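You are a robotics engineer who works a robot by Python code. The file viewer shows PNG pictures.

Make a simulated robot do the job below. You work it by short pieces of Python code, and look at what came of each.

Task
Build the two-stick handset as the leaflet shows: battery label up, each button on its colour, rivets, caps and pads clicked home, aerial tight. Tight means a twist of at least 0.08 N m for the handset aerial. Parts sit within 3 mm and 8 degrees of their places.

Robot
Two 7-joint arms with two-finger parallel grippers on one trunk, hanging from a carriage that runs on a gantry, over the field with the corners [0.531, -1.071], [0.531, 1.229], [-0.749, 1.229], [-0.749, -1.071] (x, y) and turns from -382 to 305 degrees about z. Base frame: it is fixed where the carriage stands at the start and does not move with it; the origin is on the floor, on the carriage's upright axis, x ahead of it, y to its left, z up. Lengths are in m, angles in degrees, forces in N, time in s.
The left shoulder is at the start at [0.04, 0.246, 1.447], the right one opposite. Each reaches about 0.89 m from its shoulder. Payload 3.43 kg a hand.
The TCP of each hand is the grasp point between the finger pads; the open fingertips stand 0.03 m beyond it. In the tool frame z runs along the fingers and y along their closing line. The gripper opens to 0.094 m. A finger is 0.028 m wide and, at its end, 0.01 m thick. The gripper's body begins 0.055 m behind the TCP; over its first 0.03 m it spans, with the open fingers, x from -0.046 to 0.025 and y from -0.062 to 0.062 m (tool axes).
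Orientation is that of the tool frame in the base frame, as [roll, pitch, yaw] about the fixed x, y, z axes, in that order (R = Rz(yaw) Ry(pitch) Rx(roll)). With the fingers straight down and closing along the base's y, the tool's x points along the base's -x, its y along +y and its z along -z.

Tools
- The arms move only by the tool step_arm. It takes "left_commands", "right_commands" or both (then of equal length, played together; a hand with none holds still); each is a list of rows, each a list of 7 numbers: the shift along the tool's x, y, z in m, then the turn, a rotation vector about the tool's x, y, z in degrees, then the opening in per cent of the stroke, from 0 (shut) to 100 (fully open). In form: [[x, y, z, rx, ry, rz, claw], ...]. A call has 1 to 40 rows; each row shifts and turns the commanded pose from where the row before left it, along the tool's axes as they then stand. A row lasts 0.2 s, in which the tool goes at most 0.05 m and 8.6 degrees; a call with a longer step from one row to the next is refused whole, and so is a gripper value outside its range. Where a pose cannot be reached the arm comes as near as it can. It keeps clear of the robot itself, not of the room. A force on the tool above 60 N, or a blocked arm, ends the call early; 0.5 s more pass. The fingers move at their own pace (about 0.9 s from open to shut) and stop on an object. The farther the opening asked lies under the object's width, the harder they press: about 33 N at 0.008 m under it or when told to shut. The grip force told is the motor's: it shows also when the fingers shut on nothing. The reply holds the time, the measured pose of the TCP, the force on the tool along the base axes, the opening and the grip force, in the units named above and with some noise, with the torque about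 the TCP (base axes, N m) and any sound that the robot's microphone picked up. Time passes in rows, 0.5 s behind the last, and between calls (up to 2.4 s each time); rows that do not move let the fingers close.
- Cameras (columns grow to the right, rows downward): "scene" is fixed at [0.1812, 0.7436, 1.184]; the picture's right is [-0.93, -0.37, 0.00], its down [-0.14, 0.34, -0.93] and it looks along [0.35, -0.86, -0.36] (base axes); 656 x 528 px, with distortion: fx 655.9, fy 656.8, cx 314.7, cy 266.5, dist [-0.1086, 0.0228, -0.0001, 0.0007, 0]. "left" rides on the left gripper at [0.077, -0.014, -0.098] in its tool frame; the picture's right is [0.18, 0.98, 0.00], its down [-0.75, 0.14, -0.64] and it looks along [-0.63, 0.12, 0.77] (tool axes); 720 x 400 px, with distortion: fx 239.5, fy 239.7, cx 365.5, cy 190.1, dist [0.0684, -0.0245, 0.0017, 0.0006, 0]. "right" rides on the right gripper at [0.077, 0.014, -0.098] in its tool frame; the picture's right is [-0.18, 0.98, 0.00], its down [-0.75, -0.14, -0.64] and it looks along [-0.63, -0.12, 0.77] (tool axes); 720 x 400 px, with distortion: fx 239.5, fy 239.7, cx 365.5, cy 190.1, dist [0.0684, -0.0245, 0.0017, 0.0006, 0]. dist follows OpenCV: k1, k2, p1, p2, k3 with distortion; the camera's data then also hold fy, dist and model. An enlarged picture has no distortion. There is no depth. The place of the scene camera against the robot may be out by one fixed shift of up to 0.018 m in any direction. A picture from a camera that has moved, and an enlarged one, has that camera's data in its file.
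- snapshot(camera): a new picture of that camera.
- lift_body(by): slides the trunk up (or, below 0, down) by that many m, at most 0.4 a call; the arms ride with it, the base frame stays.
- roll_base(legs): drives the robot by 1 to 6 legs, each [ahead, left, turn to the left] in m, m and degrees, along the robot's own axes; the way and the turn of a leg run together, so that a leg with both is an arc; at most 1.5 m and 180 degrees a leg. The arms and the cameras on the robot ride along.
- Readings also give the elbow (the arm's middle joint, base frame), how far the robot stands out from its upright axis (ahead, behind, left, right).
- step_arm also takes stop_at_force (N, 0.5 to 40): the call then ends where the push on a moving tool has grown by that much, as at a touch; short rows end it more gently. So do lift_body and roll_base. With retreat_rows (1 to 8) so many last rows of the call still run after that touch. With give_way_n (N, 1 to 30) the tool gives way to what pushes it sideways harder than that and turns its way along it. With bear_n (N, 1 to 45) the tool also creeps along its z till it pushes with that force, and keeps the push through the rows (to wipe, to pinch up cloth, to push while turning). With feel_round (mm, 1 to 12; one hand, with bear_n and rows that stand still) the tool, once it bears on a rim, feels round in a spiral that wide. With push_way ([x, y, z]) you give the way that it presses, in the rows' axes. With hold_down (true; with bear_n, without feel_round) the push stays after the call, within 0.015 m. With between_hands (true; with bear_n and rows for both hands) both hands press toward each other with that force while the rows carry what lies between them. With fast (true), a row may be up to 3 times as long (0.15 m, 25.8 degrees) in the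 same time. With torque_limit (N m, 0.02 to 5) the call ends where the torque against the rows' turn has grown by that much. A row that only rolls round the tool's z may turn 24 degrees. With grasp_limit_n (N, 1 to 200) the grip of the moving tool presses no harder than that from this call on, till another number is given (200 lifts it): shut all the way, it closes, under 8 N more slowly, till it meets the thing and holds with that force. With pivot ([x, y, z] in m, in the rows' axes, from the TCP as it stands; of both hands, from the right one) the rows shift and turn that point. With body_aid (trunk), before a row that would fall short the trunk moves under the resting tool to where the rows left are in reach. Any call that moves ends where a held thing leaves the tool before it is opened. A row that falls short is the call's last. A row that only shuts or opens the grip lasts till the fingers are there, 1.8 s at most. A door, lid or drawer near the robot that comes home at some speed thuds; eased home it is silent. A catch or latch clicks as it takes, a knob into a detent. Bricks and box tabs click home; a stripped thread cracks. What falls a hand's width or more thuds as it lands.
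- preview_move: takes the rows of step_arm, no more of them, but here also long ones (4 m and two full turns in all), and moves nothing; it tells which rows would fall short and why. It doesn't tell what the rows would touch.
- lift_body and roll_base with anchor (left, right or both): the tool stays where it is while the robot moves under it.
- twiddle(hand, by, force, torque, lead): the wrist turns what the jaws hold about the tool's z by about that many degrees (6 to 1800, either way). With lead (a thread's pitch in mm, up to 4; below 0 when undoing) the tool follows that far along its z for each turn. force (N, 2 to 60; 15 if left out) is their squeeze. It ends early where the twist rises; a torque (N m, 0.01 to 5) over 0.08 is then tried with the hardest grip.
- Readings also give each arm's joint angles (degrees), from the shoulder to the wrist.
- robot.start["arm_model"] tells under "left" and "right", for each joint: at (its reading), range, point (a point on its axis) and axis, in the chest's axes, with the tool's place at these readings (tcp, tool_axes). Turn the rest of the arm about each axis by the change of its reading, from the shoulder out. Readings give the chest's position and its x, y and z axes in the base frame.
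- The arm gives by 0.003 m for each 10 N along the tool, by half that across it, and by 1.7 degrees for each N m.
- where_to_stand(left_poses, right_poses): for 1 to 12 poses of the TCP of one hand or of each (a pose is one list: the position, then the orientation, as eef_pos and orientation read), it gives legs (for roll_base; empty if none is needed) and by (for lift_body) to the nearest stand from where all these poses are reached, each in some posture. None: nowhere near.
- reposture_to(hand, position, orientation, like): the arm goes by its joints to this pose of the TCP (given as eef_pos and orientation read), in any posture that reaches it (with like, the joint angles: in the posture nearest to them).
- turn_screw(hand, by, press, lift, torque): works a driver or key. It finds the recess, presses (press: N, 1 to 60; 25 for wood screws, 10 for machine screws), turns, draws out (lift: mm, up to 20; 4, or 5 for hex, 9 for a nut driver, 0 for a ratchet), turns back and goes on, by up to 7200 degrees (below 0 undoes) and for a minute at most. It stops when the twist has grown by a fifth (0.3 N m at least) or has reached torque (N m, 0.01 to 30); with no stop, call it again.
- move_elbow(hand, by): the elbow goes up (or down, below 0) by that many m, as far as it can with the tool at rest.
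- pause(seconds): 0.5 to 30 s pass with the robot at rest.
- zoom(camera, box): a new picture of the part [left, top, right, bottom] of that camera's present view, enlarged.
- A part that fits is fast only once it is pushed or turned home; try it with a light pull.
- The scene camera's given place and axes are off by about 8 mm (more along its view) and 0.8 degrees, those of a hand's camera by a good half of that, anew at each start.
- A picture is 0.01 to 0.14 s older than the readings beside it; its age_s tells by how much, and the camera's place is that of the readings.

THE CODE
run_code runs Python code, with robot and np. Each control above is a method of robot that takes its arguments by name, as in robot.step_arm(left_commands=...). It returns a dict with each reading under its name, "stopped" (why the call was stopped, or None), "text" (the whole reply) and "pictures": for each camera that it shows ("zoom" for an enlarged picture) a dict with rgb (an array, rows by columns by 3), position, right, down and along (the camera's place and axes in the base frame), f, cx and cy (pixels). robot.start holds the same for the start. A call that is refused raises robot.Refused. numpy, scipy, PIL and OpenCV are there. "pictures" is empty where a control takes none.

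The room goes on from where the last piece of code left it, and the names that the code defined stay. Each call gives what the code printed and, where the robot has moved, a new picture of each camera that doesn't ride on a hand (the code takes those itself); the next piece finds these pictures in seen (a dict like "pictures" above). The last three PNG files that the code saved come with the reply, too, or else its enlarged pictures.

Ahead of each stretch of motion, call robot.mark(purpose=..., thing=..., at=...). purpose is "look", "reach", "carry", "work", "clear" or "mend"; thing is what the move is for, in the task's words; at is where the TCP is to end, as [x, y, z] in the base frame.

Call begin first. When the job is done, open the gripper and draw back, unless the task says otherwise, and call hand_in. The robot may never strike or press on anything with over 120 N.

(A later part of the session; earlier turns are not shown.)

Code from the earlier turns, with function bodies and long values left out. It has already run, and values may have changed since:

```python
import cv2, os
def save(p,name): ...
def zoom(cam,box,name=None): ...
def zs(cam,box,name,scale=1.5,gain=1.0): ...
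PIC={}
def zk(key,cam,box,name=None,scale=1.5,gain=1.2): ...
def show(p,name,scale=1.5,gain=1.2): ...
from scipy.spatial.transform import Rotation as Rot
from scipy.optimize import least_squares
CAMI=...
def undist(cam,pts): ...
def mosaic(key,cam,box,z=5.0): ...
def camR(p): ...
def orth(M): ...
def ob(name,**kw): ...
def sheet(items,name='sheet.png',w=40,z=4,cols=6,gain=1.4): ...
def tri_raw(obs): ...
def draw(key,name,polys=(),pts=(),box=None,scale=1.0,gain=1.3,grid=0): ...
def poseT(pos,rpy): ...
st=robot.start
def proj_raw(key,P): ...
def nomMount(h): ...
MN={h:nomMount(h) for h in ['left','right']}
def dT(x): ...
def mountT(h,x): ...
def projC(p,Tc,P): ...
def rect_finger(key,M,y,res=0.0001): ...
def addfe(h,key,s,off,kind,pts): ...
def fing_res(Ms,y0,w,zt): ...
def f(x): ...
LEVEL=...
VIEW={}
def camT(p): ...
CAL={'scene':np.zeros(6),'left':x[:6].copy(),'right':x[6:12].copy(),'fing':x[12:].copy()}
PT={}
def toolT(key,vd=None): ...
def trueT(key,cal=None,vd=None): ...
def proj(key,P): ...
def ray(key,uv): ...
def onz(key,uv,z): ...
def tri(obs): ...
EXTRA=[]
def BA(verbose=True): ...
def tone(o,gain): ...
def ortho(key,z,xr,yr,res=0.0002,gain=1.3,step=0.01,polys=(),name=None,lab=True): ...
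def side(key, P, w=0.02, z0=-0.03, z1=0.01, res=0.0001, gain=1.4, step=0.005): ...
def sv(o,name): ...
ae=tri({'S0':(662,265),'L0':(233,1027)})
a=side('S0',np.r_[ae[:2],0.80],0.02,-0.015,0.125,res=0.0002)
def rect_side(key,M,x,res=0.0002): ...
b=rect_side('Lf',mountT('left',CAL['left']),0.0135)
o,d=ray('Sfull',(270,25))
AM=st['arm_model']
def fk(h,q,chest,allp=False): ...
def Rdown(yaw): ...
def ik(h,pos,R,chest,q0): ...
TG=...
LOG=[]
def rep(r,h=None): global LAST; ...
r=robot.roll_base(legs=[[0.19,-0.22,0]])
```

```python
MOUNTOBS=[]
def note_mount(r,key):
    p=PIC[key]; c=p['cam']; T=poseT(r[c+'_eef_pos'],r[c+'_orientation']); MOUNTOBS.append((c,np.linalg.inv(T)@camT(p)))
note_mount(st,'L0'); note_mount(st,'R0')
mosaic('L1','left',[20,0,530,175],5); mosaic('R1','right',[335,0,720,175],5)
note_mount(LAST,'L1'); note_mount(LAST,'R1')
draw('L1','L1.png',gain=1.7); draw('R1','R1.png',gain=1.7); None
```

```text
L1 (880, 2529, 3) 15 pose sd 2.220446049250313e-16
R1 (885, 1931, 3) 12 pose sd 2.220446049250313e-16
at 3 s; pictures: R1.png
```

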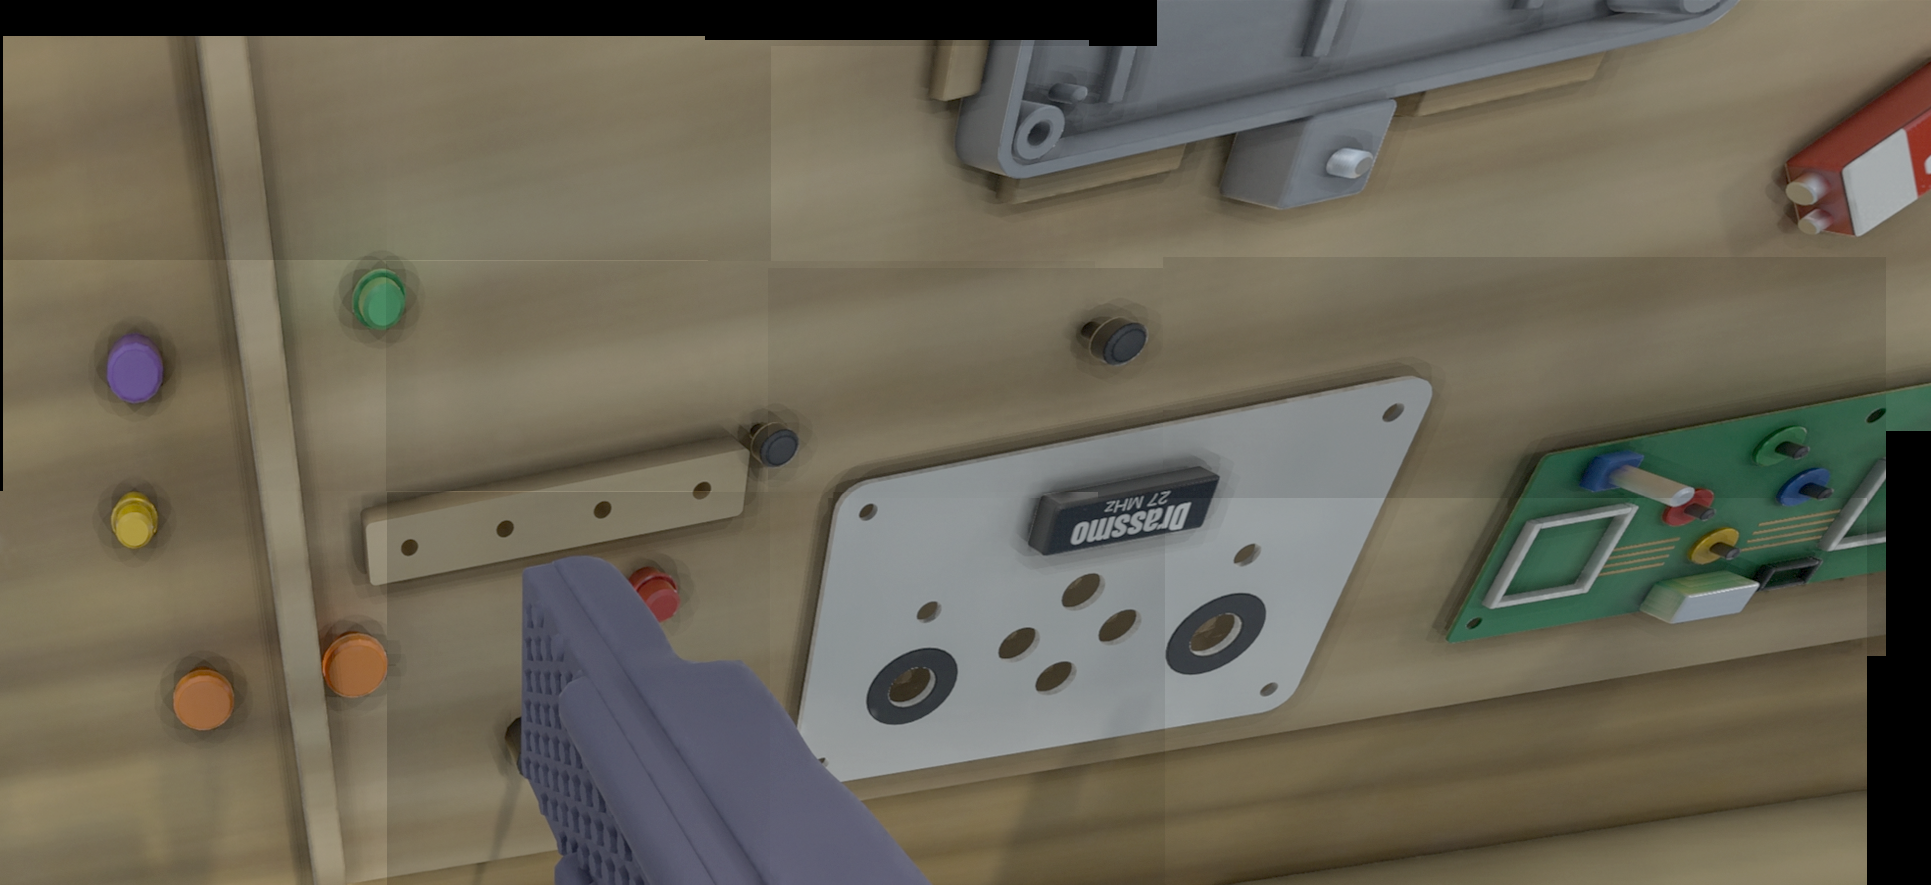

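View /workdir/runs/start0/L1.png

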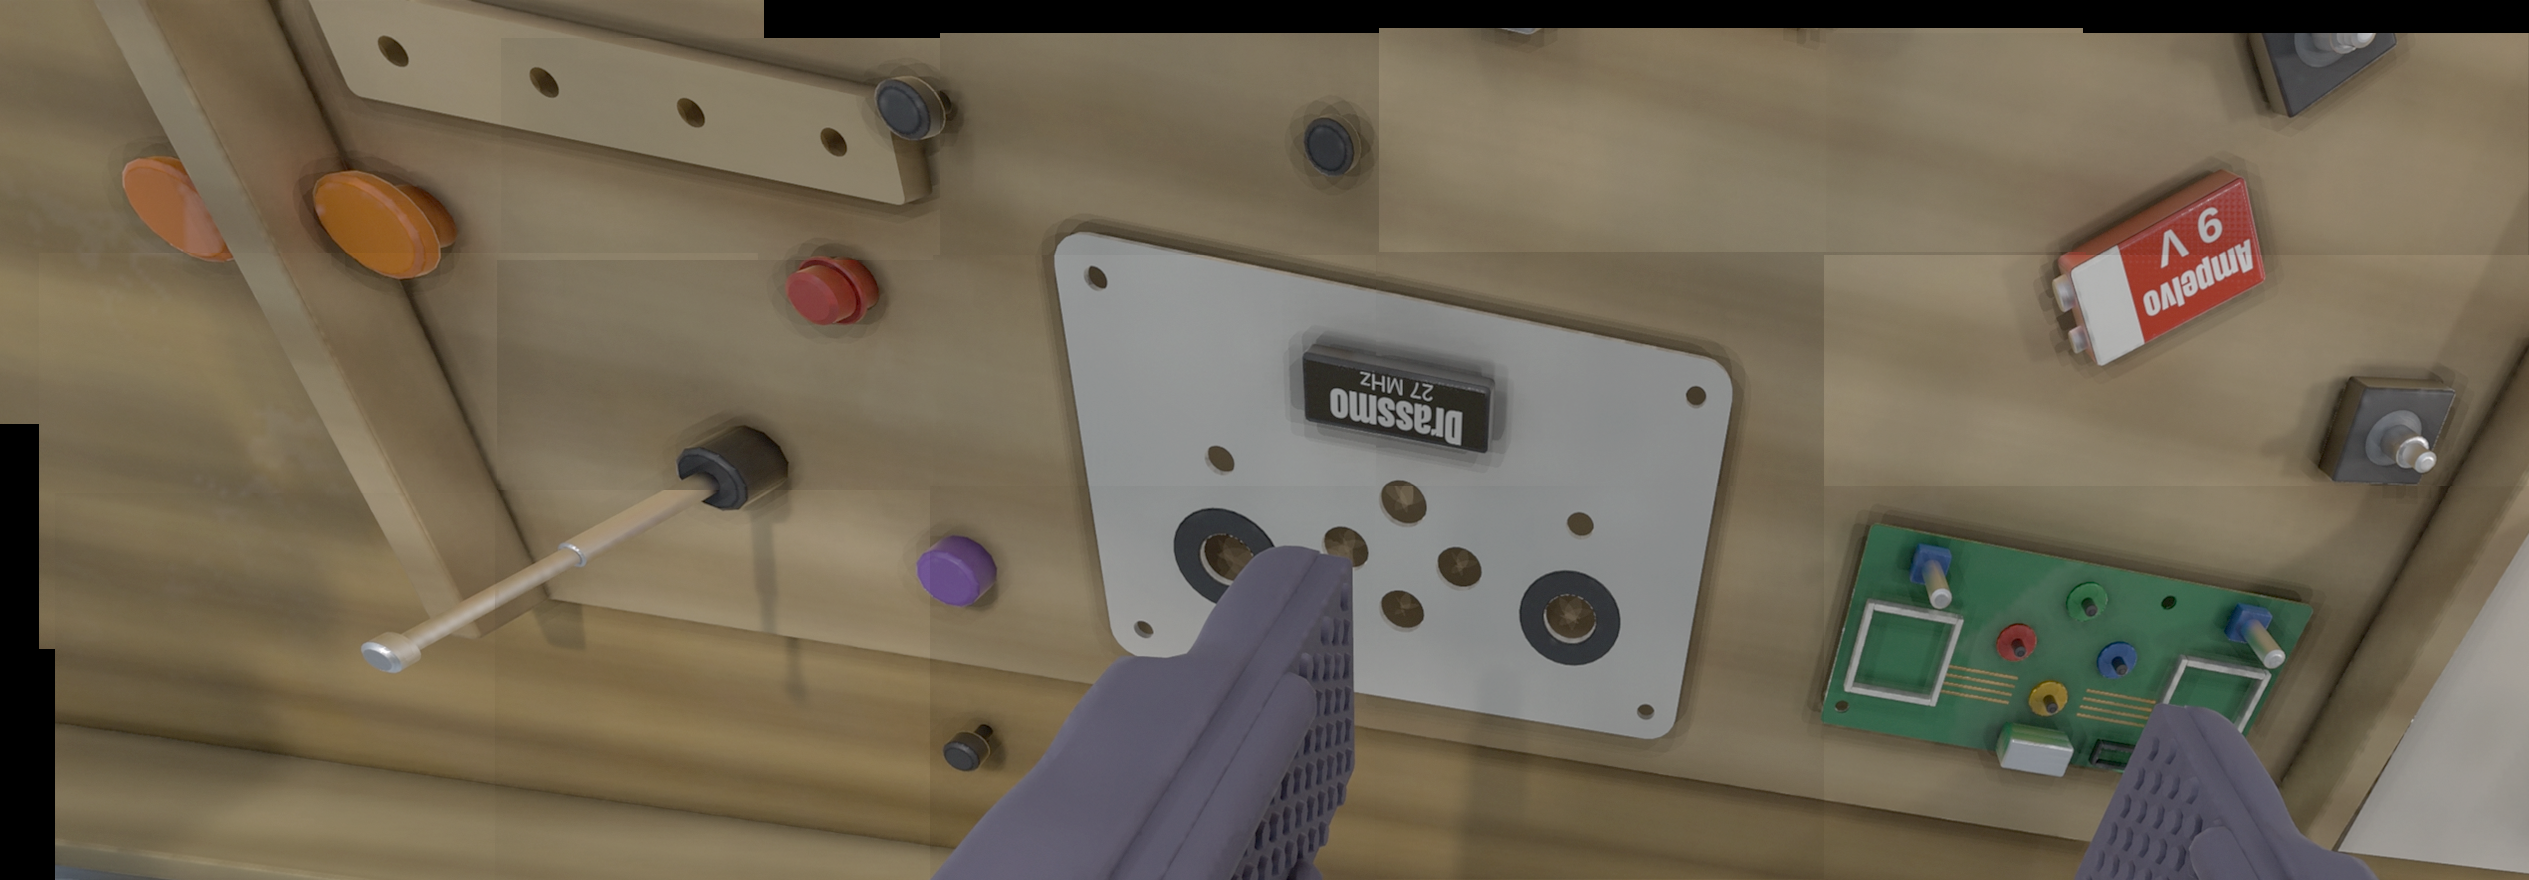

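```python
ob('h1',L1=(393,51),R1=(409.5,547)); ob('h2',L1=(544,82),R1=(505,528.5)); ob('h3',L1=(691,112.5),R1=(602,509.5)); ob('h4',L1=(833.5,142),R1=(702,490.5))
ob('F2',L1=(1097,277.5),R1=(868,512)); ob('F3',L1=(1696,396),R1=(1393,412.5)); ob('F4',L1=(1645.5,711.5),R1=(1269,689.5)); ob('F1',L1=(1143.5,629))
ob('fTR',L1=(1220.5,459),R1=(929,611)); ob('fTL',S0=(449,642.5),L1=(1580,524),R1=(1246.5,554))
ob('fG',L1=(1403.5,501.5),R1=(1083,590),S0=(509.5,594.5),L0=(957.5,934)); ob('fB',L1=(1459.5,566.5),R1=(1119.5,625),S0=(437,602.5)); ob('fY',L1=(1402.5,609),R1=(1056,676),S0=(411,581)); ob('fR',R1=(1018.5,642.5),S0=(482,573.5),L0=(923,962.5))
LEVEL[1]+=['fTL','fG','fB','fY','fR']
ob('B1',R1=(1039,131)); ob('stud',R1=(1363,164)); ob('pegA',R1=(1080,93))
ob('rvA',L1=(1328,146),R1=(1125,343)); ob('rvB',L1=(901,110),R1=(779,448)); ob('rvD',L1=(962,756))
ob('red',L1=(812,296)); ob('green',R1=(381,305)); ob('padA',L1=(371,227),R1=(357,669)); ob('capA',L1=(949,578))
ob('stB',L1=(2425,461.5)); ob('tgL',L1=(2274.5,659)); ob('tgR',S0=(316,663),L1=(1941.5,599.5),R1=(1686,496))
ob('pHB',L0=(1600,996),L1=(2168.5,602.5),R1=(1876.5,415.5)); ob('pHA',S0=(173,718),L1=(1841,706),R1=(1474.5,623))
ob('aerT',S0=(665.5,106),L1=(379,658))
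ob('yellow',R1=(134.5,530)); ob('capB',R1=(134,375)); ob('padB',R1=(203,704),R0=(296.5,881))
LEVEL+= [['pHA','pHB'],['tgL','tgR']]
EXTRA.append(lambda p,c,v:[(p['yellow'][2]-p['green'][2]+0.0117)/2e-4,(p['capB'][2]-p['capA'][2]+0.0117)/2e-4,(p['padB'][2]-p['padA'][2]+0.0117)/2e-4])
BA()
```

```text
cost 77.4 n 370
scene [ -3.9  -3.3 -13.8] [-0.23  0.23  1.44] sd [1.6 2.1 2.3] [0.05 0.05 0.07]
left [-5.8 -2.5  0.7] [-0.38 -0.37 -0.25] sd [1.1 0.3 2. ] [0.06 0.09 0.07]
right [-1.2  0.7 -5.3] [-0.43 -0.63  0.57] sd [1.2 0.3 2.1] [0.06 0.09 0.07]
fing [-0.3611 -1.2344]
  big padB R0 [-0.6  3.6]
  big rvA S0 [0.3 2.1]
  big rvB S0 [-0.1  2. ]
L0 [-0.2 -0.3  0.3] [-0.    0.01 -0.02]
L1 [-0.5  0.6  0.2] [ 0.01 -0.01  0.01]
R0 [0.5 0.6 0.1] [ 0.02 -0.01 -0.  ]
R1 [ 0.2 -1.  -0.6] [-0.03  0.   -0.02]
B1 [ 0.5025 -0.402   0.8131] [1.4 0.5 2.4]
B2 [ 0.4025 -0.4022  0.8131] [1.3 0.5 2.4]
B3 [ 0.4028 -0.2421  0.8131] [1.3 0.5 2.4]
B4 [ 0.5027 -0.2421  0.813 ] [1.4 0.5 2.4]
stud [ 0.5246 -0.3224  0.8254] [1.4 0.5 2.4]
F2 [ 0.6076 -0.4221  0.8004] [1.5 0.5 2.4]
F1 [ 0.7078 -0.4224  0.8003] [1.6 0.6 2.4]
h1 [ 0.5875 -0.575   0.8037] [1.5 0.7 2.4]
h2 [ 0.5875 -0.543   0.8037] [1.5 0.6 2.4]
h3 [ 0.5876 -0.511   0.8036] [1.5 0.6 2.4]
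h4 [ 0.5876 -0.4791  0.8037] [1.5 0.5 2.4]
stA [ 0.4998 -0.1302  0.8232] [1.4 0.6 2.4]
stB [ 0.5818 -0.0654  0.8231] [1.4 0.7 2.4]
rvA [ 0.5656 -0.3593  0.8095] [1.4 0.5 2.4]
rvB [ 0.5766 -0.4582  0.8095] [1.5 0.5 2.4]
rvC [ 0.354  -0.5453  0.7983] [1.3 0.7 2.4]
rvD [ 0.7686 -0.4902  0.7984] [1.8 0.8 2.4]
red [ 0.6228 -0.4904  0.8103] [1.5 0.6 2.4]
green [ 0.5103 -0.5792  0.8103] [1.4 0.7 2.4]
blue [ 0.3753 -0.4551  0.8103] [1.3 0.6 2.4]
padA [ 0.6273 -0.5963  0.8072] [1.6 0.7 2.4]
capA [ 0.6996 -0.477   0.8037] [1.6 0.7 2.4]
xtal [ 0.3807 -0.0106  0.7911] [1.3 0.7 2.4]
tgL [ 0.6417 -0.0804  0.8268] [1.5 0.7 2.4]
pegA [ 0.4976 -0.3881  0.8042] [1.4 0.5 2.4]
pegB [ 0.4438 -0.296   0.8042] [1.3 0.5 2.4]
fTR [ 0.6494 -0.3941  0.8004] [1.5 0.5 2.4]
F3 [ 0.6077 -0.2623  0.8003] [1.5 0.5 2.4]
F4 [ 0.7079 -0.2623  0.8003] [1.6 0.6 2.4]
fTL [ 0.6496 -0.2904  0.8002] [1.5 0.5 2.4]
fG [ 0.6523 -0.3422  0.8003] [1.5 0.5 2.4]
fB [ 0.6693 -0.3252  0.8002] [1.6 0.5 2.4]
fY [ 0.6863 -0.3421  0.8003] [1.6 0.5 2.4]
fR [ 0.6694 -0.3592  0.8002] [1.6 0.5 2.4]
tgR [ 0.6416 -0.1843  0.8269] [1.5 0.6 2.4]
pHB [ 0.6411 -0.1063  0.799 ] [1.5 0.7 2.4]
pHA [ 0.6948 -0.1984  0.7989] [1.6 0.6 2.4]
aerT [ 0.6776 -0.5328  0.9197] [1.6 0.8 2.3]
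yellow [ 0.5651 -0.6653  0.7986] [1.5 0.8 2.4]
capB [ 0.5189 -0.6557  0.792 ] [1.5 0.8 2.4]
padB [ 0.6361 -0.6536  0.7954] [1.6 0.8 2.4]
at 3 s; pictures: none, as the robot has not moved
```

```python
xr,yr=(0.52,0.585),(-0.185,-0.112)
sv(np.hstack([ortho(k,0.8063,xr,yr,0.00015,gain=1.6,step=0.005) for k in ['L1','R0','R1']]),'a.png')
xr,yr=(0.675,0.715),(-0.16,-0.085)
sv(np.vstack([np.hstack([ortho(k,z,xr,yr,0.00015,gain=1.6,step=0.005) for k in ['L1','L0','R1']]) for z in (0.799,0.809)]),'b.png')
```

```text
at 3 s; pictures: a.png, b.png
```

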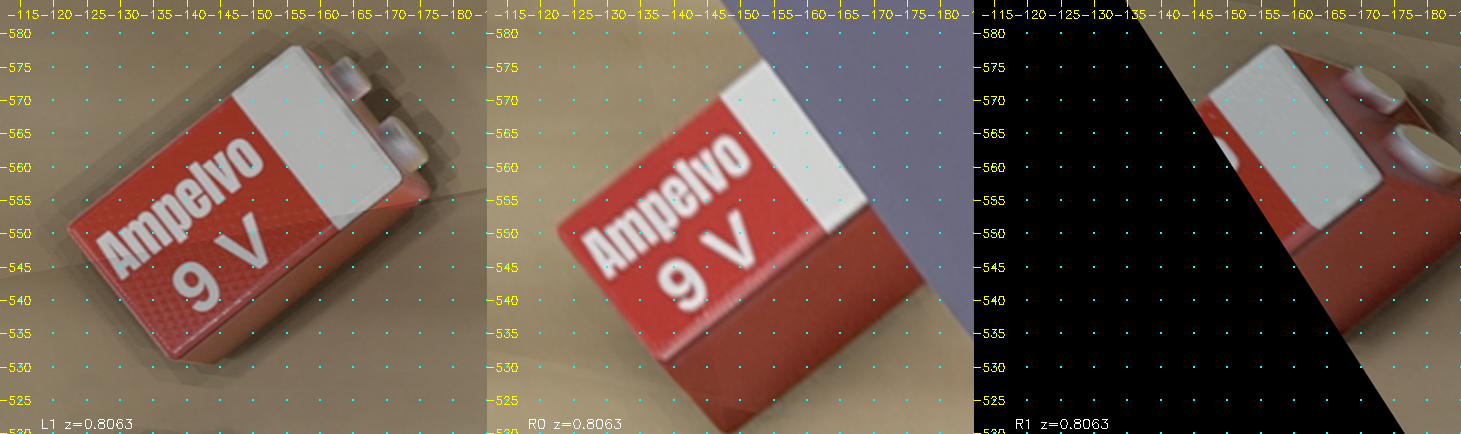

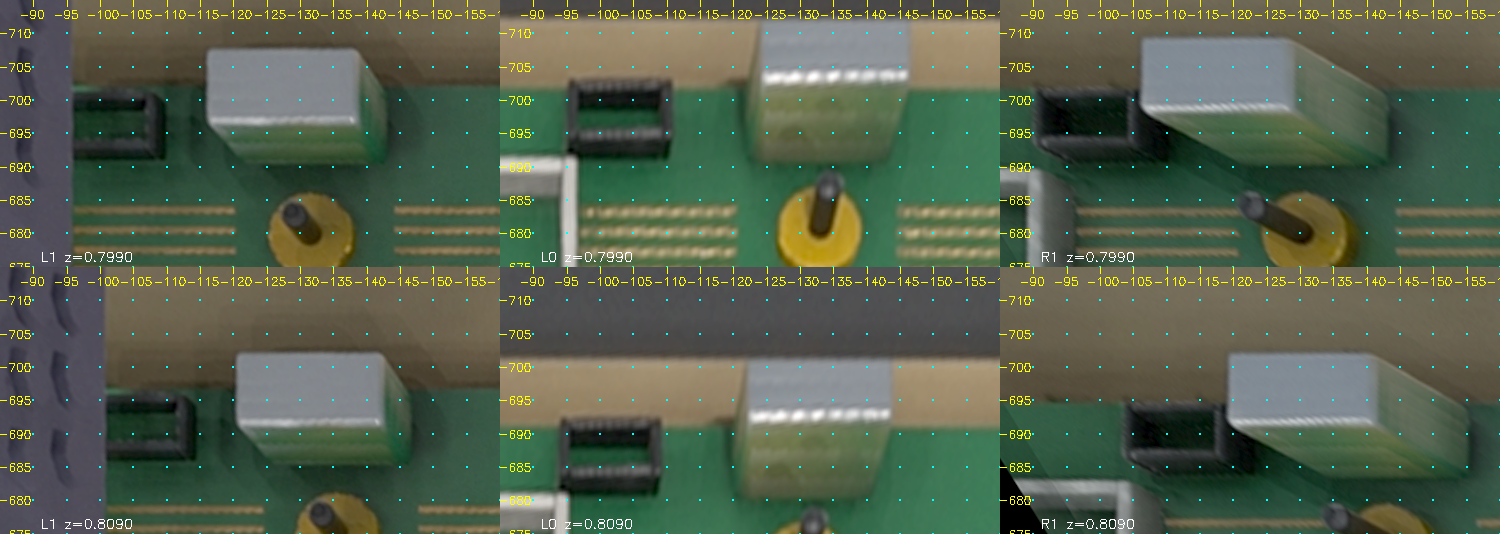

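```python
def ypr(R): # tool attitude as small tilts (about base x,y) and yaw against the plain down pose
    e=Rot.from_matrix(R@Rdown(0).T).as_euler('zyx',degrees=True); return np.array([e[2],e[1],e[0]])
for k in ['L0','L1','R0','R1']:
    T=toolT(k,{}); print(k,T[:3,3],ypr(T[:3,:3]),PIC[k]['right'],PIC[k]['down'],PIC[k]['along'])
def mkT(pos,yaw=0,R=None):
    T=np.eye(4); T[:3,:3]=Rdown(yaw) if R is None else R; T[:3,3]=pos; return T
def rows_from(T0,Ts,ops):
    rows=[];T=T0
    for Tn,o in zip(Ts,ops):
        D=np.linalg.inv(T)@Tn
        rows.append([*map(float,D[:3,3]),*map(float,np.degrees(Rot.from_matrix(D[:3,:3]).as_rotvec())),float(np.clip(o/0.094*100,0,100))]); T=Tn
    return rows
from scipy.spatial.transform import Slerp
def plan(T0,o0,wps,vmax=0.04,wmax=7.5,blend=0.025,acc=0.014,vend=0.004,v0=0.008):
    """wps: list of (T, opening); corners are rounded; returns poses and openings, one per row"""
    Ts=[T0]+[w[0] for w in wps]; os_=[o0]+[w[1] for w in wps]
    P=np.array([T[:3,3] for T in Ts]); Rs=Rot.from_matrix([T[:3,:3] for T in Ts])
    L=np.array([max(np.linalg.norm(P[i+1]-P[i]),np.degrees((Rs[i].inv()*Rs[i+1]).magnitude())/wmax*vmax,1e-5) for i in range(len(wps))])
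    S=np.r_[0,np.cumsum(L)]; sl=Slerp(S,Rs)
    lin=lambda s:np.array([np.interp(s,S,P[:,j]) for j in range(3)])
    def pos(s):
        for i in range(1,len(S)-1):
            b=min(blend,L[i-1]*0.5,L[i]*0.5)
            if abs(s-S[i])<b:
                u=(s-S[i]+b)/(2*b); return (1-u)**2*lin(S[i]-b)+2*u*(1-u)*P[i]+u*u*lin(S[i]+b)
        return lin(s)
    n=1
    while True:
        k=np.arange(n); v=np.minimum(vmax,np.minimum(v0+acc*k,vend+acc*0.7*(n-1-k)))
        if v.sum()>=S[-1]: break
        n+=1
    ss=np.minimum(np.cumsum(v)/v.sum()*S[-1],S[-1])
    return [mkT(pos(s),R=sl(s).as_matrix()) for s in ss],[float(np.interp(s,S,os_)) for s in ss]
CMD={'left':mkT(toolT('L1')[:3,3],-0.23),'right':mkT(toolT('R1')[:3,3],-0.23)}
OPEN={'left':0.094,'right':0.094}
def send(h,Ts,ops,**kw):
    rows=rows_from(CMD[h],Ts,ops)
    r=robot.step_arm(**{h+'_commands':rows},**kw)
    CMD[h]=Ts[-1].copy(); OPEN[h]=ops[-1]
    rep(r,h); print('  rows',len(rows),'cmd',CMD[h][:3,3],ypr(CMD[h][:3,:3]).round(2))
    return r
def go(h,wps,still=0,pk={},**kw):
    Ts,ops=plan(CMD[h],OPEN[h],wps,**pk)
    return send(h,Ts+[Ts[-1]]*still,ops+[ops[-1]]*still,**kw)
def prev(h,wps,pk={}):
    Ts,ops=plan(CMD[h],OPEN[h],wps,**pk)
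    r=robot.preview_move(**{h+'_commands':rows_from(CMD[h],Ts,ops)}); print(len(Ts),r['text'])
BAT=np.array([0.5558,-0.1487]); BY=38.5
prev('left',[(mkT([*BAT,0.90],BY),0.058),(mkT([*BAT,0.826],BY),0.058)])
```

```text
L0 [ 0.391  -0.0347  1.0588] [ 0.1    -0.1     0.0002] [-0.1836  0.983   0.0003] [0.7538 0.1406 0.6419] [ 0.6309  0.1181 -0.7668]
L1 [ 0.5818 -0.2574  1.0591] [ 0.0951 -0.1888 -0.2269] [-0.1797  0.9837  0.    ] [0.7534 0.1377 0.6431] [ 0.6326  0.1155 -0.7659]
R0 [ 0.3008 -0.4266  1.1005] [-0. -0.  0.] [ 0.184   0.9829 -0.0025] [ 0.7535 -0.1395  0.6424] [ 0.6311 -0.12   -0.7664]
R1 [ 0.4911 -0.6461  1.1005] [ 0.0674 -0.0031 -0.1865] [ 0.1872  0.9824 -0.0013] [ 0.753  -0.1427  0.6422] [ 0.6308 -0.1212 -0.7665]
11 every row is in reach
at 3 s; pictures: scene
```

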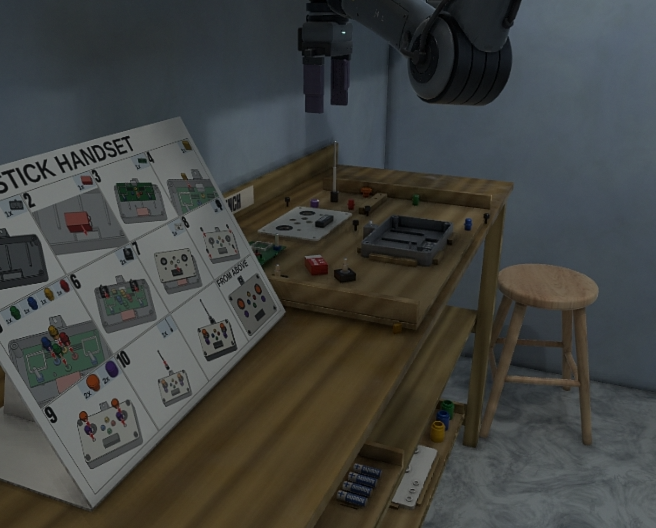

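```python
for h,s in (('left',1),('right',-1)):
    az=np.radians(10.58)*s; ti=np.radians(39.97)
    right=np.array([np.sin(az),np.cos(az),0]); rad=np.array([np.cos(az),-np.sin(az),0])
    along=-rad*np.sin(ti)+np.array([0,0,np.cos(ti)]); down=np.cross(along,right)
    Rn=np.array([right,down,along]).T
    CAL[h][3:]=Rot.from_matrix(mountT(h,CAL[h])[:3,:3]@Rn.T).as_rotvec(); MN[h][:3,:3]=Rn
BA(False)
CMD={'left':mkT(toolT('L1',{})[:3,3],-0.23),'right':mkT(toolT('R1',{})[:3,3],-0.23)}
robot.mark(purpose='reach',thing='battery',at=[0.5558,-0.1487,0.826])
r=go('left',[(mkT([*BAT,0.90],BY),0.058),(mkT([*BAT,0.865],BY),0.058)])
def look(key,h,box=(230,20,510,200),z=4):
    mosaic(key,h,box,z); PIC[key]['opening']=LAST[h+'_opening']; note_mount(LAST,key)
    T=toolT(key,{}); print(key,'tool by picture',T[:3,3],ypr(T[:3,:3]).round(2),'minus cmd',((T[:3,3]-CMD[h][:3,3])*1e3).round(1))
look('L2','left',(150,0,640,200),4)
draw('L2','a.png',gain=1.6,scale=0.75,grid=100); None
```

```text
cost 77.4 n 370
scene [ -4.7  -3.7 -14.2] [-0.25  0.23  1.47] sd [1.6 2.1 2.3] [0.05 0.05 0.07]
left [-5.5 -2.7  0.7] [-0.34 -0.35 -0.27] sd [1.1 0.3 2. ] [0.06 0.09 0.07]
right [-1.1  0.5 -5.5] [-0.38 -0.62  0.55] sd [1.2 0.3 2.1] [0.06 0.09 0.07]
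fing [-0.2826 -1.1759]
  big padB R0 [-0.6  3.6]
  big rvA S0 [0.3 2.1]
  big rvB S0 [-0.1  2. ]
t 5.9 stopped: None
  left [0.5562, -0.1483, 0.8648] [179.9, 0.2, -141.6] F [-0.8, -0.5, 0.4] M [0.0, 0.03, -0.01] open 0.0579 grip 0.0 q [-3.4, 0.5, -31.4, 89.8, 23.4, -86.3, 46.7]
  extra {"left joints allow a turn about the tool's z of": [360.0, -90.0]}
  rows 10 cmd [ 0.5558 -0.1487  0.865 ] [-0.   0.  38.5]
L2 (778, 1883, 3) 12 pose sd 1.1102230246251565e-16
L2 tool by picture [ 0.5556 -0.1485  0.864 ] [ 0.02 -0.22 38.41] minus cmd [-0.2  0.2 -1. ]
at 6 s; pictures: scene, a.png
```

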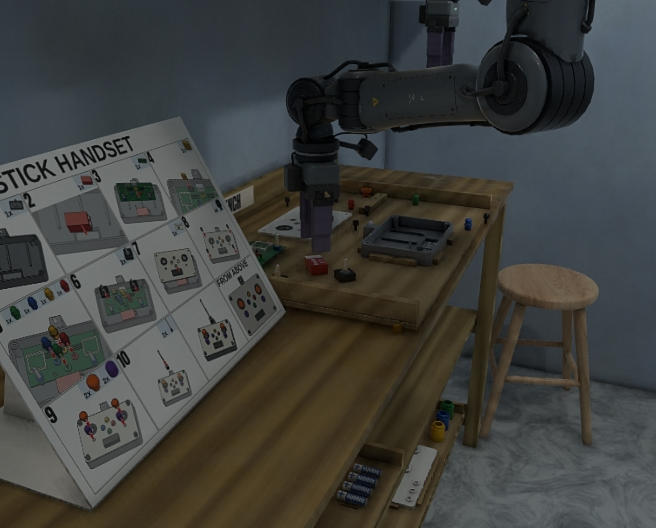

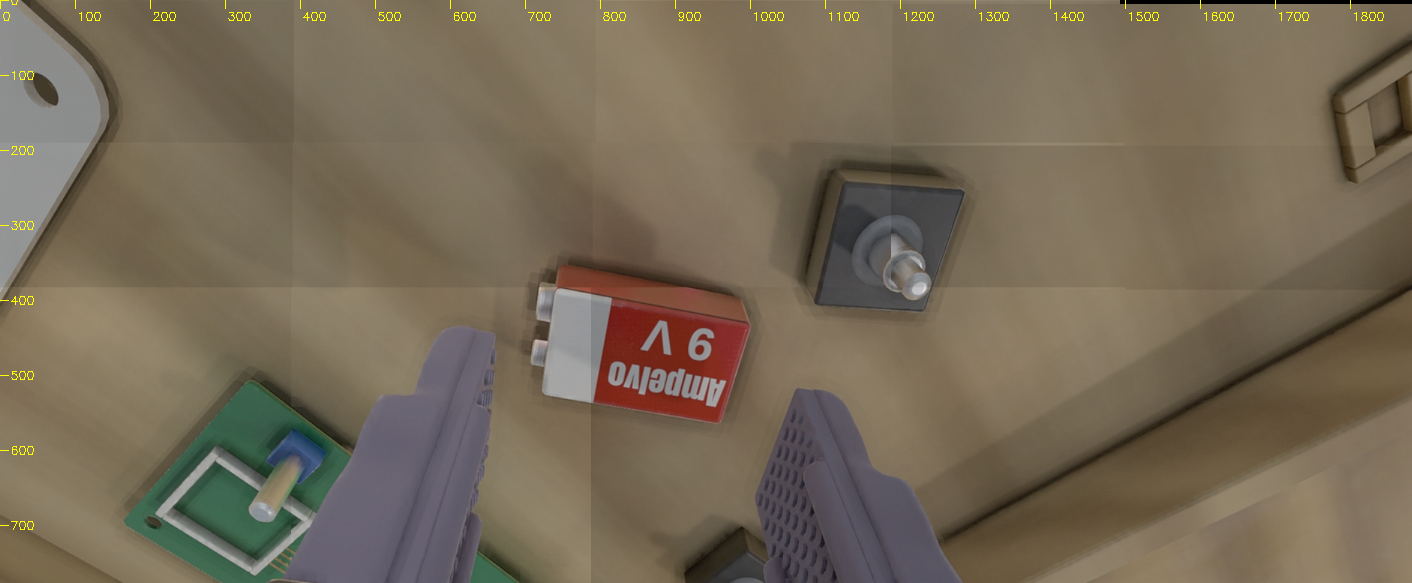

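```python
from scipy import ndimage as ndi
def patch(key,P,hw,res=0.00005):
    a=np.arange(-hw,hw+res/2,res); Y,X=np.meshgrid(-a,-a)
    Q=np.c_[P[0]+X.ravel(),P[1]+Y.ravel(),np.full(X.size,P[2])]
    uv=proj(key,Q).astype(np.float32).reshape(*X.shape,2)
    return cv2.remap(PIC[key]['rgb'],uv[...,0],uv[...,1],cv2.INTER_CUBIC)
def circfit(key,P,r,search=0.002,dr=0.0002,res=0.00005,arc=(0,360)):
    P=np.array(P,float); hw=r+dr+search+0.001
    im=patch(key,P,hw,res).astype(np.float32); im=np.sqrt(im+4); c=(im.shape[0]-1)/2
    g=cv2.GaussianBlur(im,(0,0),2.0); gy,gx=np.gradient(g,axis=(0,1))
    th=np.radians(np.linspace(*arc,72,endpoint=False)); ux,uy=-np.sin(th),-np.cos(th)
    def score(cx,cy,rr):
        X=(c+np.atleast_1d(cx)[:,None]+rr*ux).astype(np.float32); Y=(c+np.atleast_1d(cy)[:,None]+rr*uy).astype(np.float32)
        a=cv2.remap(gx,X,Y,cv2.INTER_LINEAR); b=cv2.remap(gy,X,Y,cv2.INTER_LINEAR)
        return np.sqrt(np.linalg.norm(a*ux[:,None]+b*uy[:,None],axis=2)).mean(1)
    s=np.arange(-search/res,search/res+1,1.0); CX,CY=[v.ravel() for v in np.meshgrid(s,s)]
    best=(-1,)
    for rr in np.arange((r-dr)/res,(r+dr)/res+.1,1.0):
        sc=np.concatenate([score(CX[i:i+20000],CY[i:i+20000],rr) for i in range(0,len(CX),20000)]); i=sc.argmax()
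        if sc[i]>best[0]: best=(sc[i],CX[i],CY[i],rr)
    Q=P+np.array([-best[2]*res,-best[1]*res,0])
    return Q,best[3]*res,best[0]
def circ(P,r,n=48):
    t=np.linspace(0,2*np.pi,n); return np.c_[P[0]+r*np.cos(t),P[1]+r*np.sin(t),np.full(n,P[2])]
def tile(key,Q,hw,polys=(),lab='',size=220,gain=1.6):
    o=ortho(key,Q[2],(Q[0]-hw,Q[0]+hw),(Q[1]-hw,Q[1]+hw),2*hw/size,gain=gain,step=10,polys=polys,lab=False)[:size,:size].copy()
    cv2.putText(o,lab,(2,12),cv2.FONT_HERSHEY_SIMPLEX,0.42,(255,255,0),1); o[-1]=255;o[:,-1]=255
    return o
def grid(tiles,name,cols=6):
    cols=min(cols,len(tiles)); tiles=list(tiles)
    while len(tiles)%cols: tiles.append(np.zeros_like(tiles[0]))
    sv(np.vstack([np.hstack(tiles[i:i+cols]) for i in range(0,len(tiles),cols)]),name)
RAD={'F1':.00275,'F2':.00275,'F3':.00275,'F4':.00275,'pHA':.0022,'pHB':.0022,'B1':.0027,'B2':.0027,'B3':.0027,'B4':.0027,'fTL':.0037,'fTR':.0037,'tgL':.0017,'tgR':.0017,'stA':.0016,'stB':.0016,'h1':.0026,'h2':.0026,'h3':.0026,'h4':.0026,'pegA':.0009,'pegB':.0009,'stud':.002}
def auto(key,names,name='auto.png',search=0.002,add=True):
    ts=[]
    for n in names:
        Q,r,sc=circfit(key,PT[n],RAD[n],search,dr=0.0003)
        if add: ob(n,**{key:proj(key,Q)[0]})
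        print(n,'shift',((Q-PT[n])*1e3).round(2)[:2],'r',round(r*1e3,2),'score',round(float(sc),2))
        ts.append(tile(key,Q,RAD[n]+0.003,[circ(Q,r)],n,size=160))
    if name: grid(ts,name,8)
auto('L2',['F3','pHA','tgR','stA'])
def foot(T,op,thick=0.0095):
    out=[]
    for s in (-1,1):
        P=np.array([[.014,s*op/2,.03],[.014,s*(op/2+thick),.03],[-.014,s*(op/2+thick),.03],[-.014,s*op/2,.03],[.014,s*op/2,.03]])
        out.append(P@T[:3,:3].T+T[:3,3])
    return out
BA(['stA','F3','pHA','tgR','B1'])
T=toolT('L2'); print(T[:3,3])
ortho('L2',0.8063,(0.48,0.60),(-0.20,-0.09),0.0002,gain=1.6,polys=foot(mkT(T[:3,3],BY),0.058),name='a.png'); None
```

```text
F3 shift [-0.15  1.1 ] r 2.9 score 0.81
pHA shift [-0.25  0.9 ] r 2.3 score 0.61
tgR shift [-0.15  0.7 ] r 2.0 score 0.55
stA shift [0.25 0.2 ] r 1.3 score 0.82
cost 78.9 n 384
scene [ -5.1  -2.8 -13.6] [-0.24  0.24  1.48] sd [1.3 1.7 1.7] [0.05 0.05 0.06]
left [-5.2 -2.7  0.2] [-0.35 -0.33 -0.27] sd [0.8 0.2 1.3] [0.06 0.08 0.07]
right [-0.8  0.5 -6. ] [-0.38 -0.62  0.55] sd [0.8 0.3 1.4] [0.06 0.08 0.07]
fing [-0.1151 -1.083 ]
  big padB R0 [-0.6  3.6]
  big rvA S0 [0.3 2.1]
L0 [-0.2 -0.1  0.2] [ 0.    0.   -0.01]
L1 [-0.2  0.8  0.1] [ 0.02 -0.01  0.02]
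L2 [-0.2 -0.3  0.3] [-0.01  0.01 -0.01]
R0 [ 0.4  0.6 -0. ] [ 0.03 -0.01 -0.  ]
R1 [ 0.3 -1.1 -0.6] [-0.02 -0.   -0.02]
B1 [ 0.5021 -0.4023  0.8133] [0.9 0.5 1.6]
stA [ 0.4992 -0.1305  0.8233] [0.8 0.5 1.5]
F3 [ 0.6073 -0.2624  0.8004] [0.9 0.5 1.6]
tgR [ 0.6411 -0.1844  0.827 ] [0.9 0.5 1.6]
pHA [ 0.6943 -0.1985  0.799 ] [1.  0.6 1.6]
[ 0.5554 -0.1489  0.8643]
at 6 s; pictures: auto.png, a.png
```

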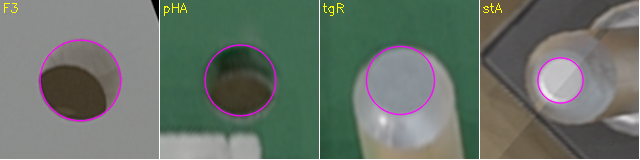

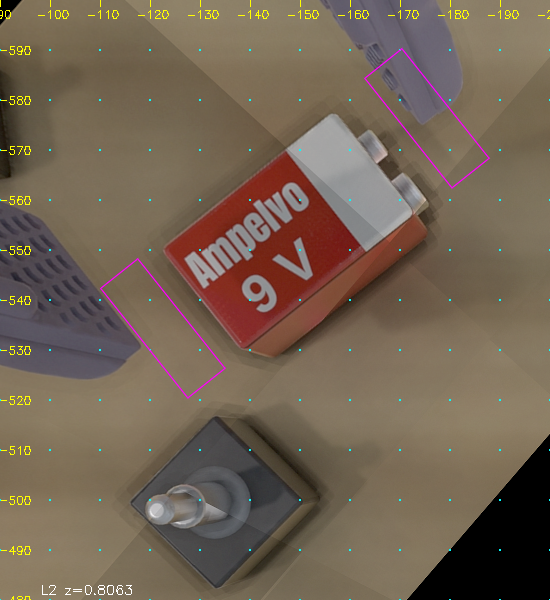

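```python
def grab(h,T,op,opc,pk=dict(vmax=0.02),via=(),**kw):
    Ts,ops=plan(CMD[h],OPEN[h],list(via)+[(T,op)],**pk)
    return send(h,Ts+[Ts[-1]]*2,ops+[op,opc],**kw)
r=grab('left',mkT([0.5556,-0.1486,0.827],BY),0.058,0.040,grasp_limit_n=25)
look('L3','left',(270,70,460,190),5)
def scene(key,P,w=55,z=6):
    fx,fy,cx,cy,d,W,H=CAMI['scene']; T=trueT('S0'); q=T[:3,:3].T@(np.array(P)-T[:3,3])
    uv=cv2.projectPoints(q[None],np.zeros(3),np.zeros(3),np.array([[fx,0,cx],[0,fy,cy],[0,0,1]]),np.array(d))[0].ravel()
    p=zoom('scene',[uv[0]-w,uv[1]-w*0.8,uv[0]+w,uv[1]+w*0.8]); p['cam']='scene'; PIC[key]=p; return p
def hcat(ims):
    H=max(i.shape[0] for i in ims); return np.hstack([np.vstack([i,np.zeros((H-i.shape[0],i.shape[1],3),np.uint8)]) for i in ims])
scene('S3',[0.5556,-0.1486,0.805])
sv(hcat([draw('L3',None,gain=1.6,scale=0.85),draw('S3',None,gain=1.7)]),'a.png')
```

```text
t 8.1 stopped: None
  left [0.5551, -0.1463, 0.8266] [179.9, 0.1, -141.6] F [-0.4, -0.1, 0.0] M [0.0, -0.02, 0.01] open 0.0475 grip 22.6 q [-3.3, -2.4, -28.2, 82.1, 21.4, -79.7, 45.5]
  extra {'left_mean force': [0.23, -0.01, 0.13], 'right_mean force': [0.14, -0.17, 0.25], "left joints allow a turn about the tool's z of": [360.0, -50.0]}
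  rows 6 cmd [ 0.5556 -0.1486  0.827 ] [-0.   0.  38.5]
L3 (591, 940, 3) 4 pose sd 0.0
L3 tool by picture [ 0.5562 -0.1473  0.8261] [ 0.14 -0.05 38.43] minus cmd [ 0.6  1.3 -0.9]
at 8 s; pictures: scene, a.png
```

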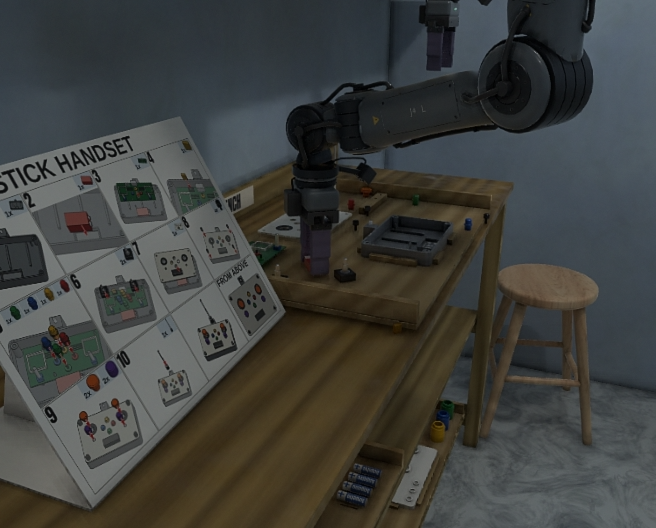

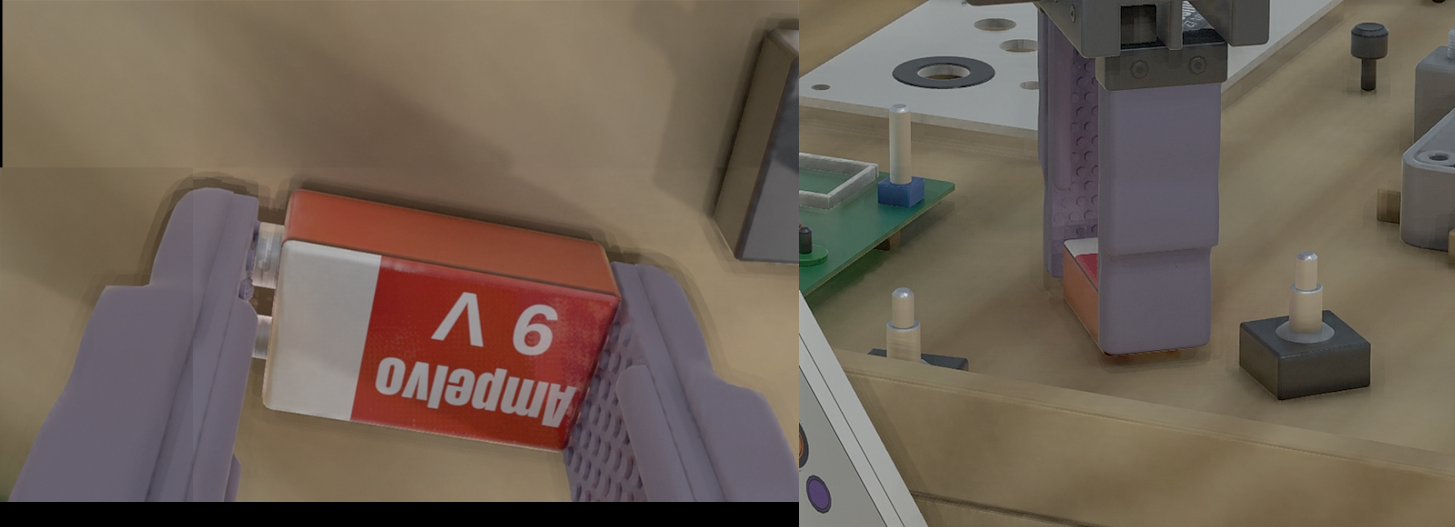

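```python
def ortho_tool(key,zt,xr,yr,res=0.0001,gain=1.6,step=0.005,polys=()):
    # seen from above with the hand at yaw 0: up = -tool x, right = -tool y; labels are tool mm
    h=PIC[key]['cam']; M=mountT(h,CAL[h])
    xs=np.arange(xr[0],xr[1],res); ys=np.arange(yr[1],yr[0],-res); Y,X=np.meshgrid(ys,xs)
    uv=projC(PIC[key],M,np.c_[X.ravel(),Y.ravel(),np.full(X.size,zt)]).astype(np.float32).reshape(*X.shape,2)
    o=tone(cv2.remap(PIC[key]['rgb'],uv[...,0],uv[...,1],cv2.INTER_CUBIC),gain).copy()
    for xx in np.arange(np.ceil(xr[0]/step)*step,xr[1],step):
        r=int(round((xx-xr[0])/res)); cv2.putText(o,f'{xx*1e3:.0f}',(2,r+4),cv2.FONT_HERSHEY_SIMPLEX,0.38,(255,255,0),1)
        for yy in np.arange(np.ceil(yr[0]/step)*step,yr[1],step):
            c=int(round((yr[1]-yy)/res)); o[max(r-1,0):r+1,max(c-1,0):c+1]=(0,255,255)
    for yy in np.arange(np.ceil(yr[0]/step)*step,yr[1],step):
        c=int(round((yr[1]-yy)/res)); cv2.putText(o,f'{yy*1e3:.0f}',(c-8,12),cv2.FONT_HERSHEY_SIMPLEX,0.38,(255,255,0),1)
    for pl in polys:
        pl=np.array(pl); q=(np.c_[(yr[1]-pl[:,1])/res,(pl[:,0]-xr[0])/res]*16).astype(np.int32); cv2.polylines(o,[q],False,(255,0,255),1,cv2.LINE_AA,4)
    return o
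robot.mark(purpose='carry',thing='battery',at=[0.415,-0.3225,0.829])
c=CMD['left'][:3,3]
r=go('left',[(mkT([c[0],c[1],0.885],BY),0.040),(mkT([0.4155,-0.3225,0.885],0),0.040),(mkT([0.4155,-0.3225,0.842],0),0.040)],pk=dict(vmax=0.035))
look('L4','left',(120,0,620,210),4)
sv(hcat([ortho_tool('L3',0.020,(-0.022,0.028),(-0.035,0.035)),ortho_tool('L4',0.020,(-0.022,0.028),(-0.035,0.035))]),'b.png')
draw('L4','a.png',gain=1.6,scale=0.7); None
```

```text
t 11.0 stopped: None
  left [0.4157, -0.3208, 0.841] [-179.9, -0.1, -179.8] F [-0.7, 0.3, -0.1] M [0.03, 0.0, -0.02] open 0.0475 grip 22.8 q [-1.4, -2.7, -62.6, 80.7, 17.3, -82.0, 46.0]
  extra {"left joints allow a turn about the tool's z of": [360.0, -60.0]}
  rows 13 cmd [ 0.4155 -0.3225  0.842 ] [-0.  0.  0.]
L4 (818, 1915, 3) 12 pose sd 3.3306690738754696e-16
L4 tool by picture [ 0.4149 -0.3219  0.8399] [-0.17  0.21  0.28] minus cmd [-0.6  0.6 -2.1]
at 11 s; pictures: scene, b.png, a.png
```

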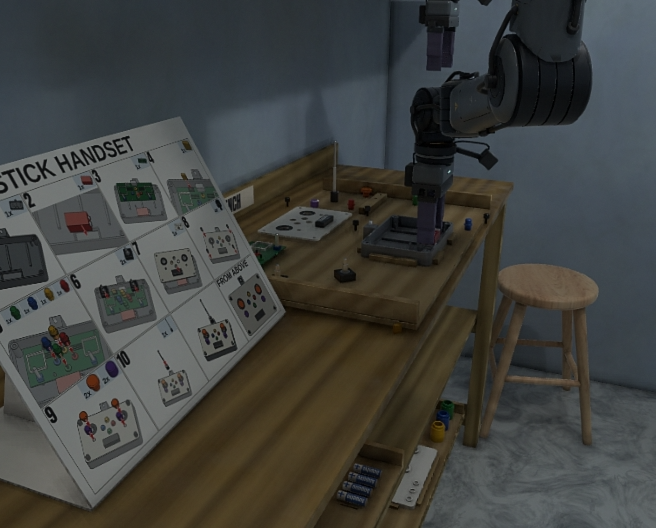

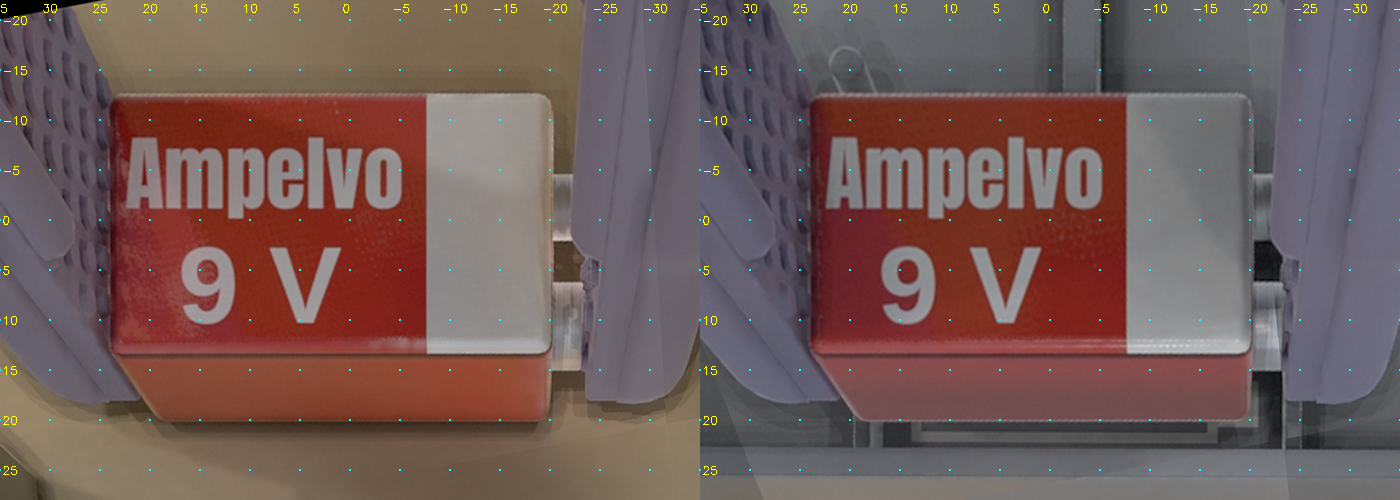

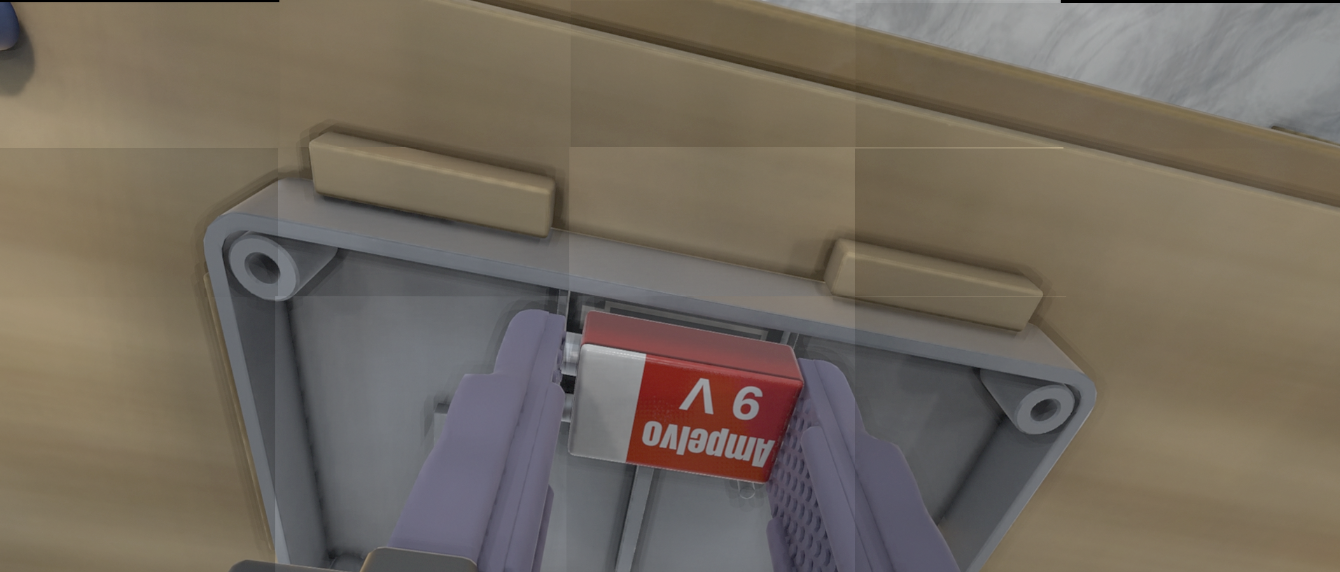

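```python
RAD.update(B1=.0029,B2=.0029,B3=.0029,B4=.0029,F1=.0029,F2=.0029,F3=.0029,F4=.0029,pHA=.0023,pHB=.0023,tgL=.0019,tgR=.0019,stA=.0014,stB=.0014)
auto('L4',['B2','B3'])
BA(['B1','B2','B3','B4','pegA','pegB'])
def box(T,x0,x1,y0,y1,z): return np.array([[x0,y0,z],[x1,y0,z],[x1,y1,z],[x0,y1,z],[x0,y0,z]])@T[:3,:3].T+T[:3,3]
T=toolT('L4'); print(T[:3,3],ypr(T[:3,:3]))
bb=box(T,-.0127,.0133,-.024,.024,0.0367); print(bb)
xr,yr=(0.392,0.445),(-0.357,-0.287)
sv(np.hstack([ortho(k,0.7982,xr,yr,0.000125,step=0.005,gain=1.6,polys=[bb]) for k in ['L0','R0','L4']]),'a.png')
```

```text
B2 shift [-0.5   1.05] r 2.75 score 0.73
B3 shift [-0.85 -0.6 ] r 2.7 score 0.76
cost 81.0 n 394
scene [ -5.4  -2.  -13.7] [-0.23  0.24  1.48] sd [1.3 1.6 1.6] [0.05 0.05 0.06]
left [-5.3 -2.8  0.4] [-0.38 -0.34 -0.27] sd [0.8 0.2 1.3] [0.05 0.08 0.07]
right [-0.9  0.5 -5.7] [-0.39 -0.61  0.55] sd [0.8 0.3 1.4] [0.06 0.08 0.07]
fing [-0.1984 -1.1289]
  big padB R0 [-0.6  3.6]
  big rvA S0 [0.3 2.1]
L0 [-0.4  0.1  0. ] [ 0.  0. -0.]
L1 [-0.2  0.9 -0.1] [ 0.01 -0.01  0.03]
L2 [-0.1 -0.2  0.1] [-0.01  0.01 -0.01]
L4 [ 0.1 -0.3  0.8] [ 0.01  0.   -0.02]
R0 [ 0.3  0.7 -0.1] [ 0.03 -0.01 -0.  ]
R1 [ 0.3 -1.2 -0.6] [-0.02 -0.   -0.02]
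B1 [ 0.5023 -0.4022  0.8126] [0.8 0.4 1.5]
B2 [ 0.4021 -0.4024  0.8127] [0.8 0.4 1.5]
B3 [ 0.4023 -0.2422  0.8125] [0.8 0.4 1.5]
B4 [ 0.5024 -0.2421  0.8126] [0.8 0.5 1.5]
pegA [ 0.4973 -0.3883  0.8037] [0.8 0.4 1.5]
pegB [ 0.4434 -0.2962  0.8037] [0.8 0.5 1.5]
[ 0.4149 -0.3222  0.8407] [-0.1597  0.2131  0.2616]
[[ 0.4276 -0.3463  0.804 ]
 [ 0.4016 -0.3464  0.8041]
 [ 0.4014 -0.2984  0.8039]
 [ 0.4274 -0.2983  0.8038]
 [ 0.4276 -0.3463  0.804 ]]
at 11 s; pictures: auto.png, a.png
```

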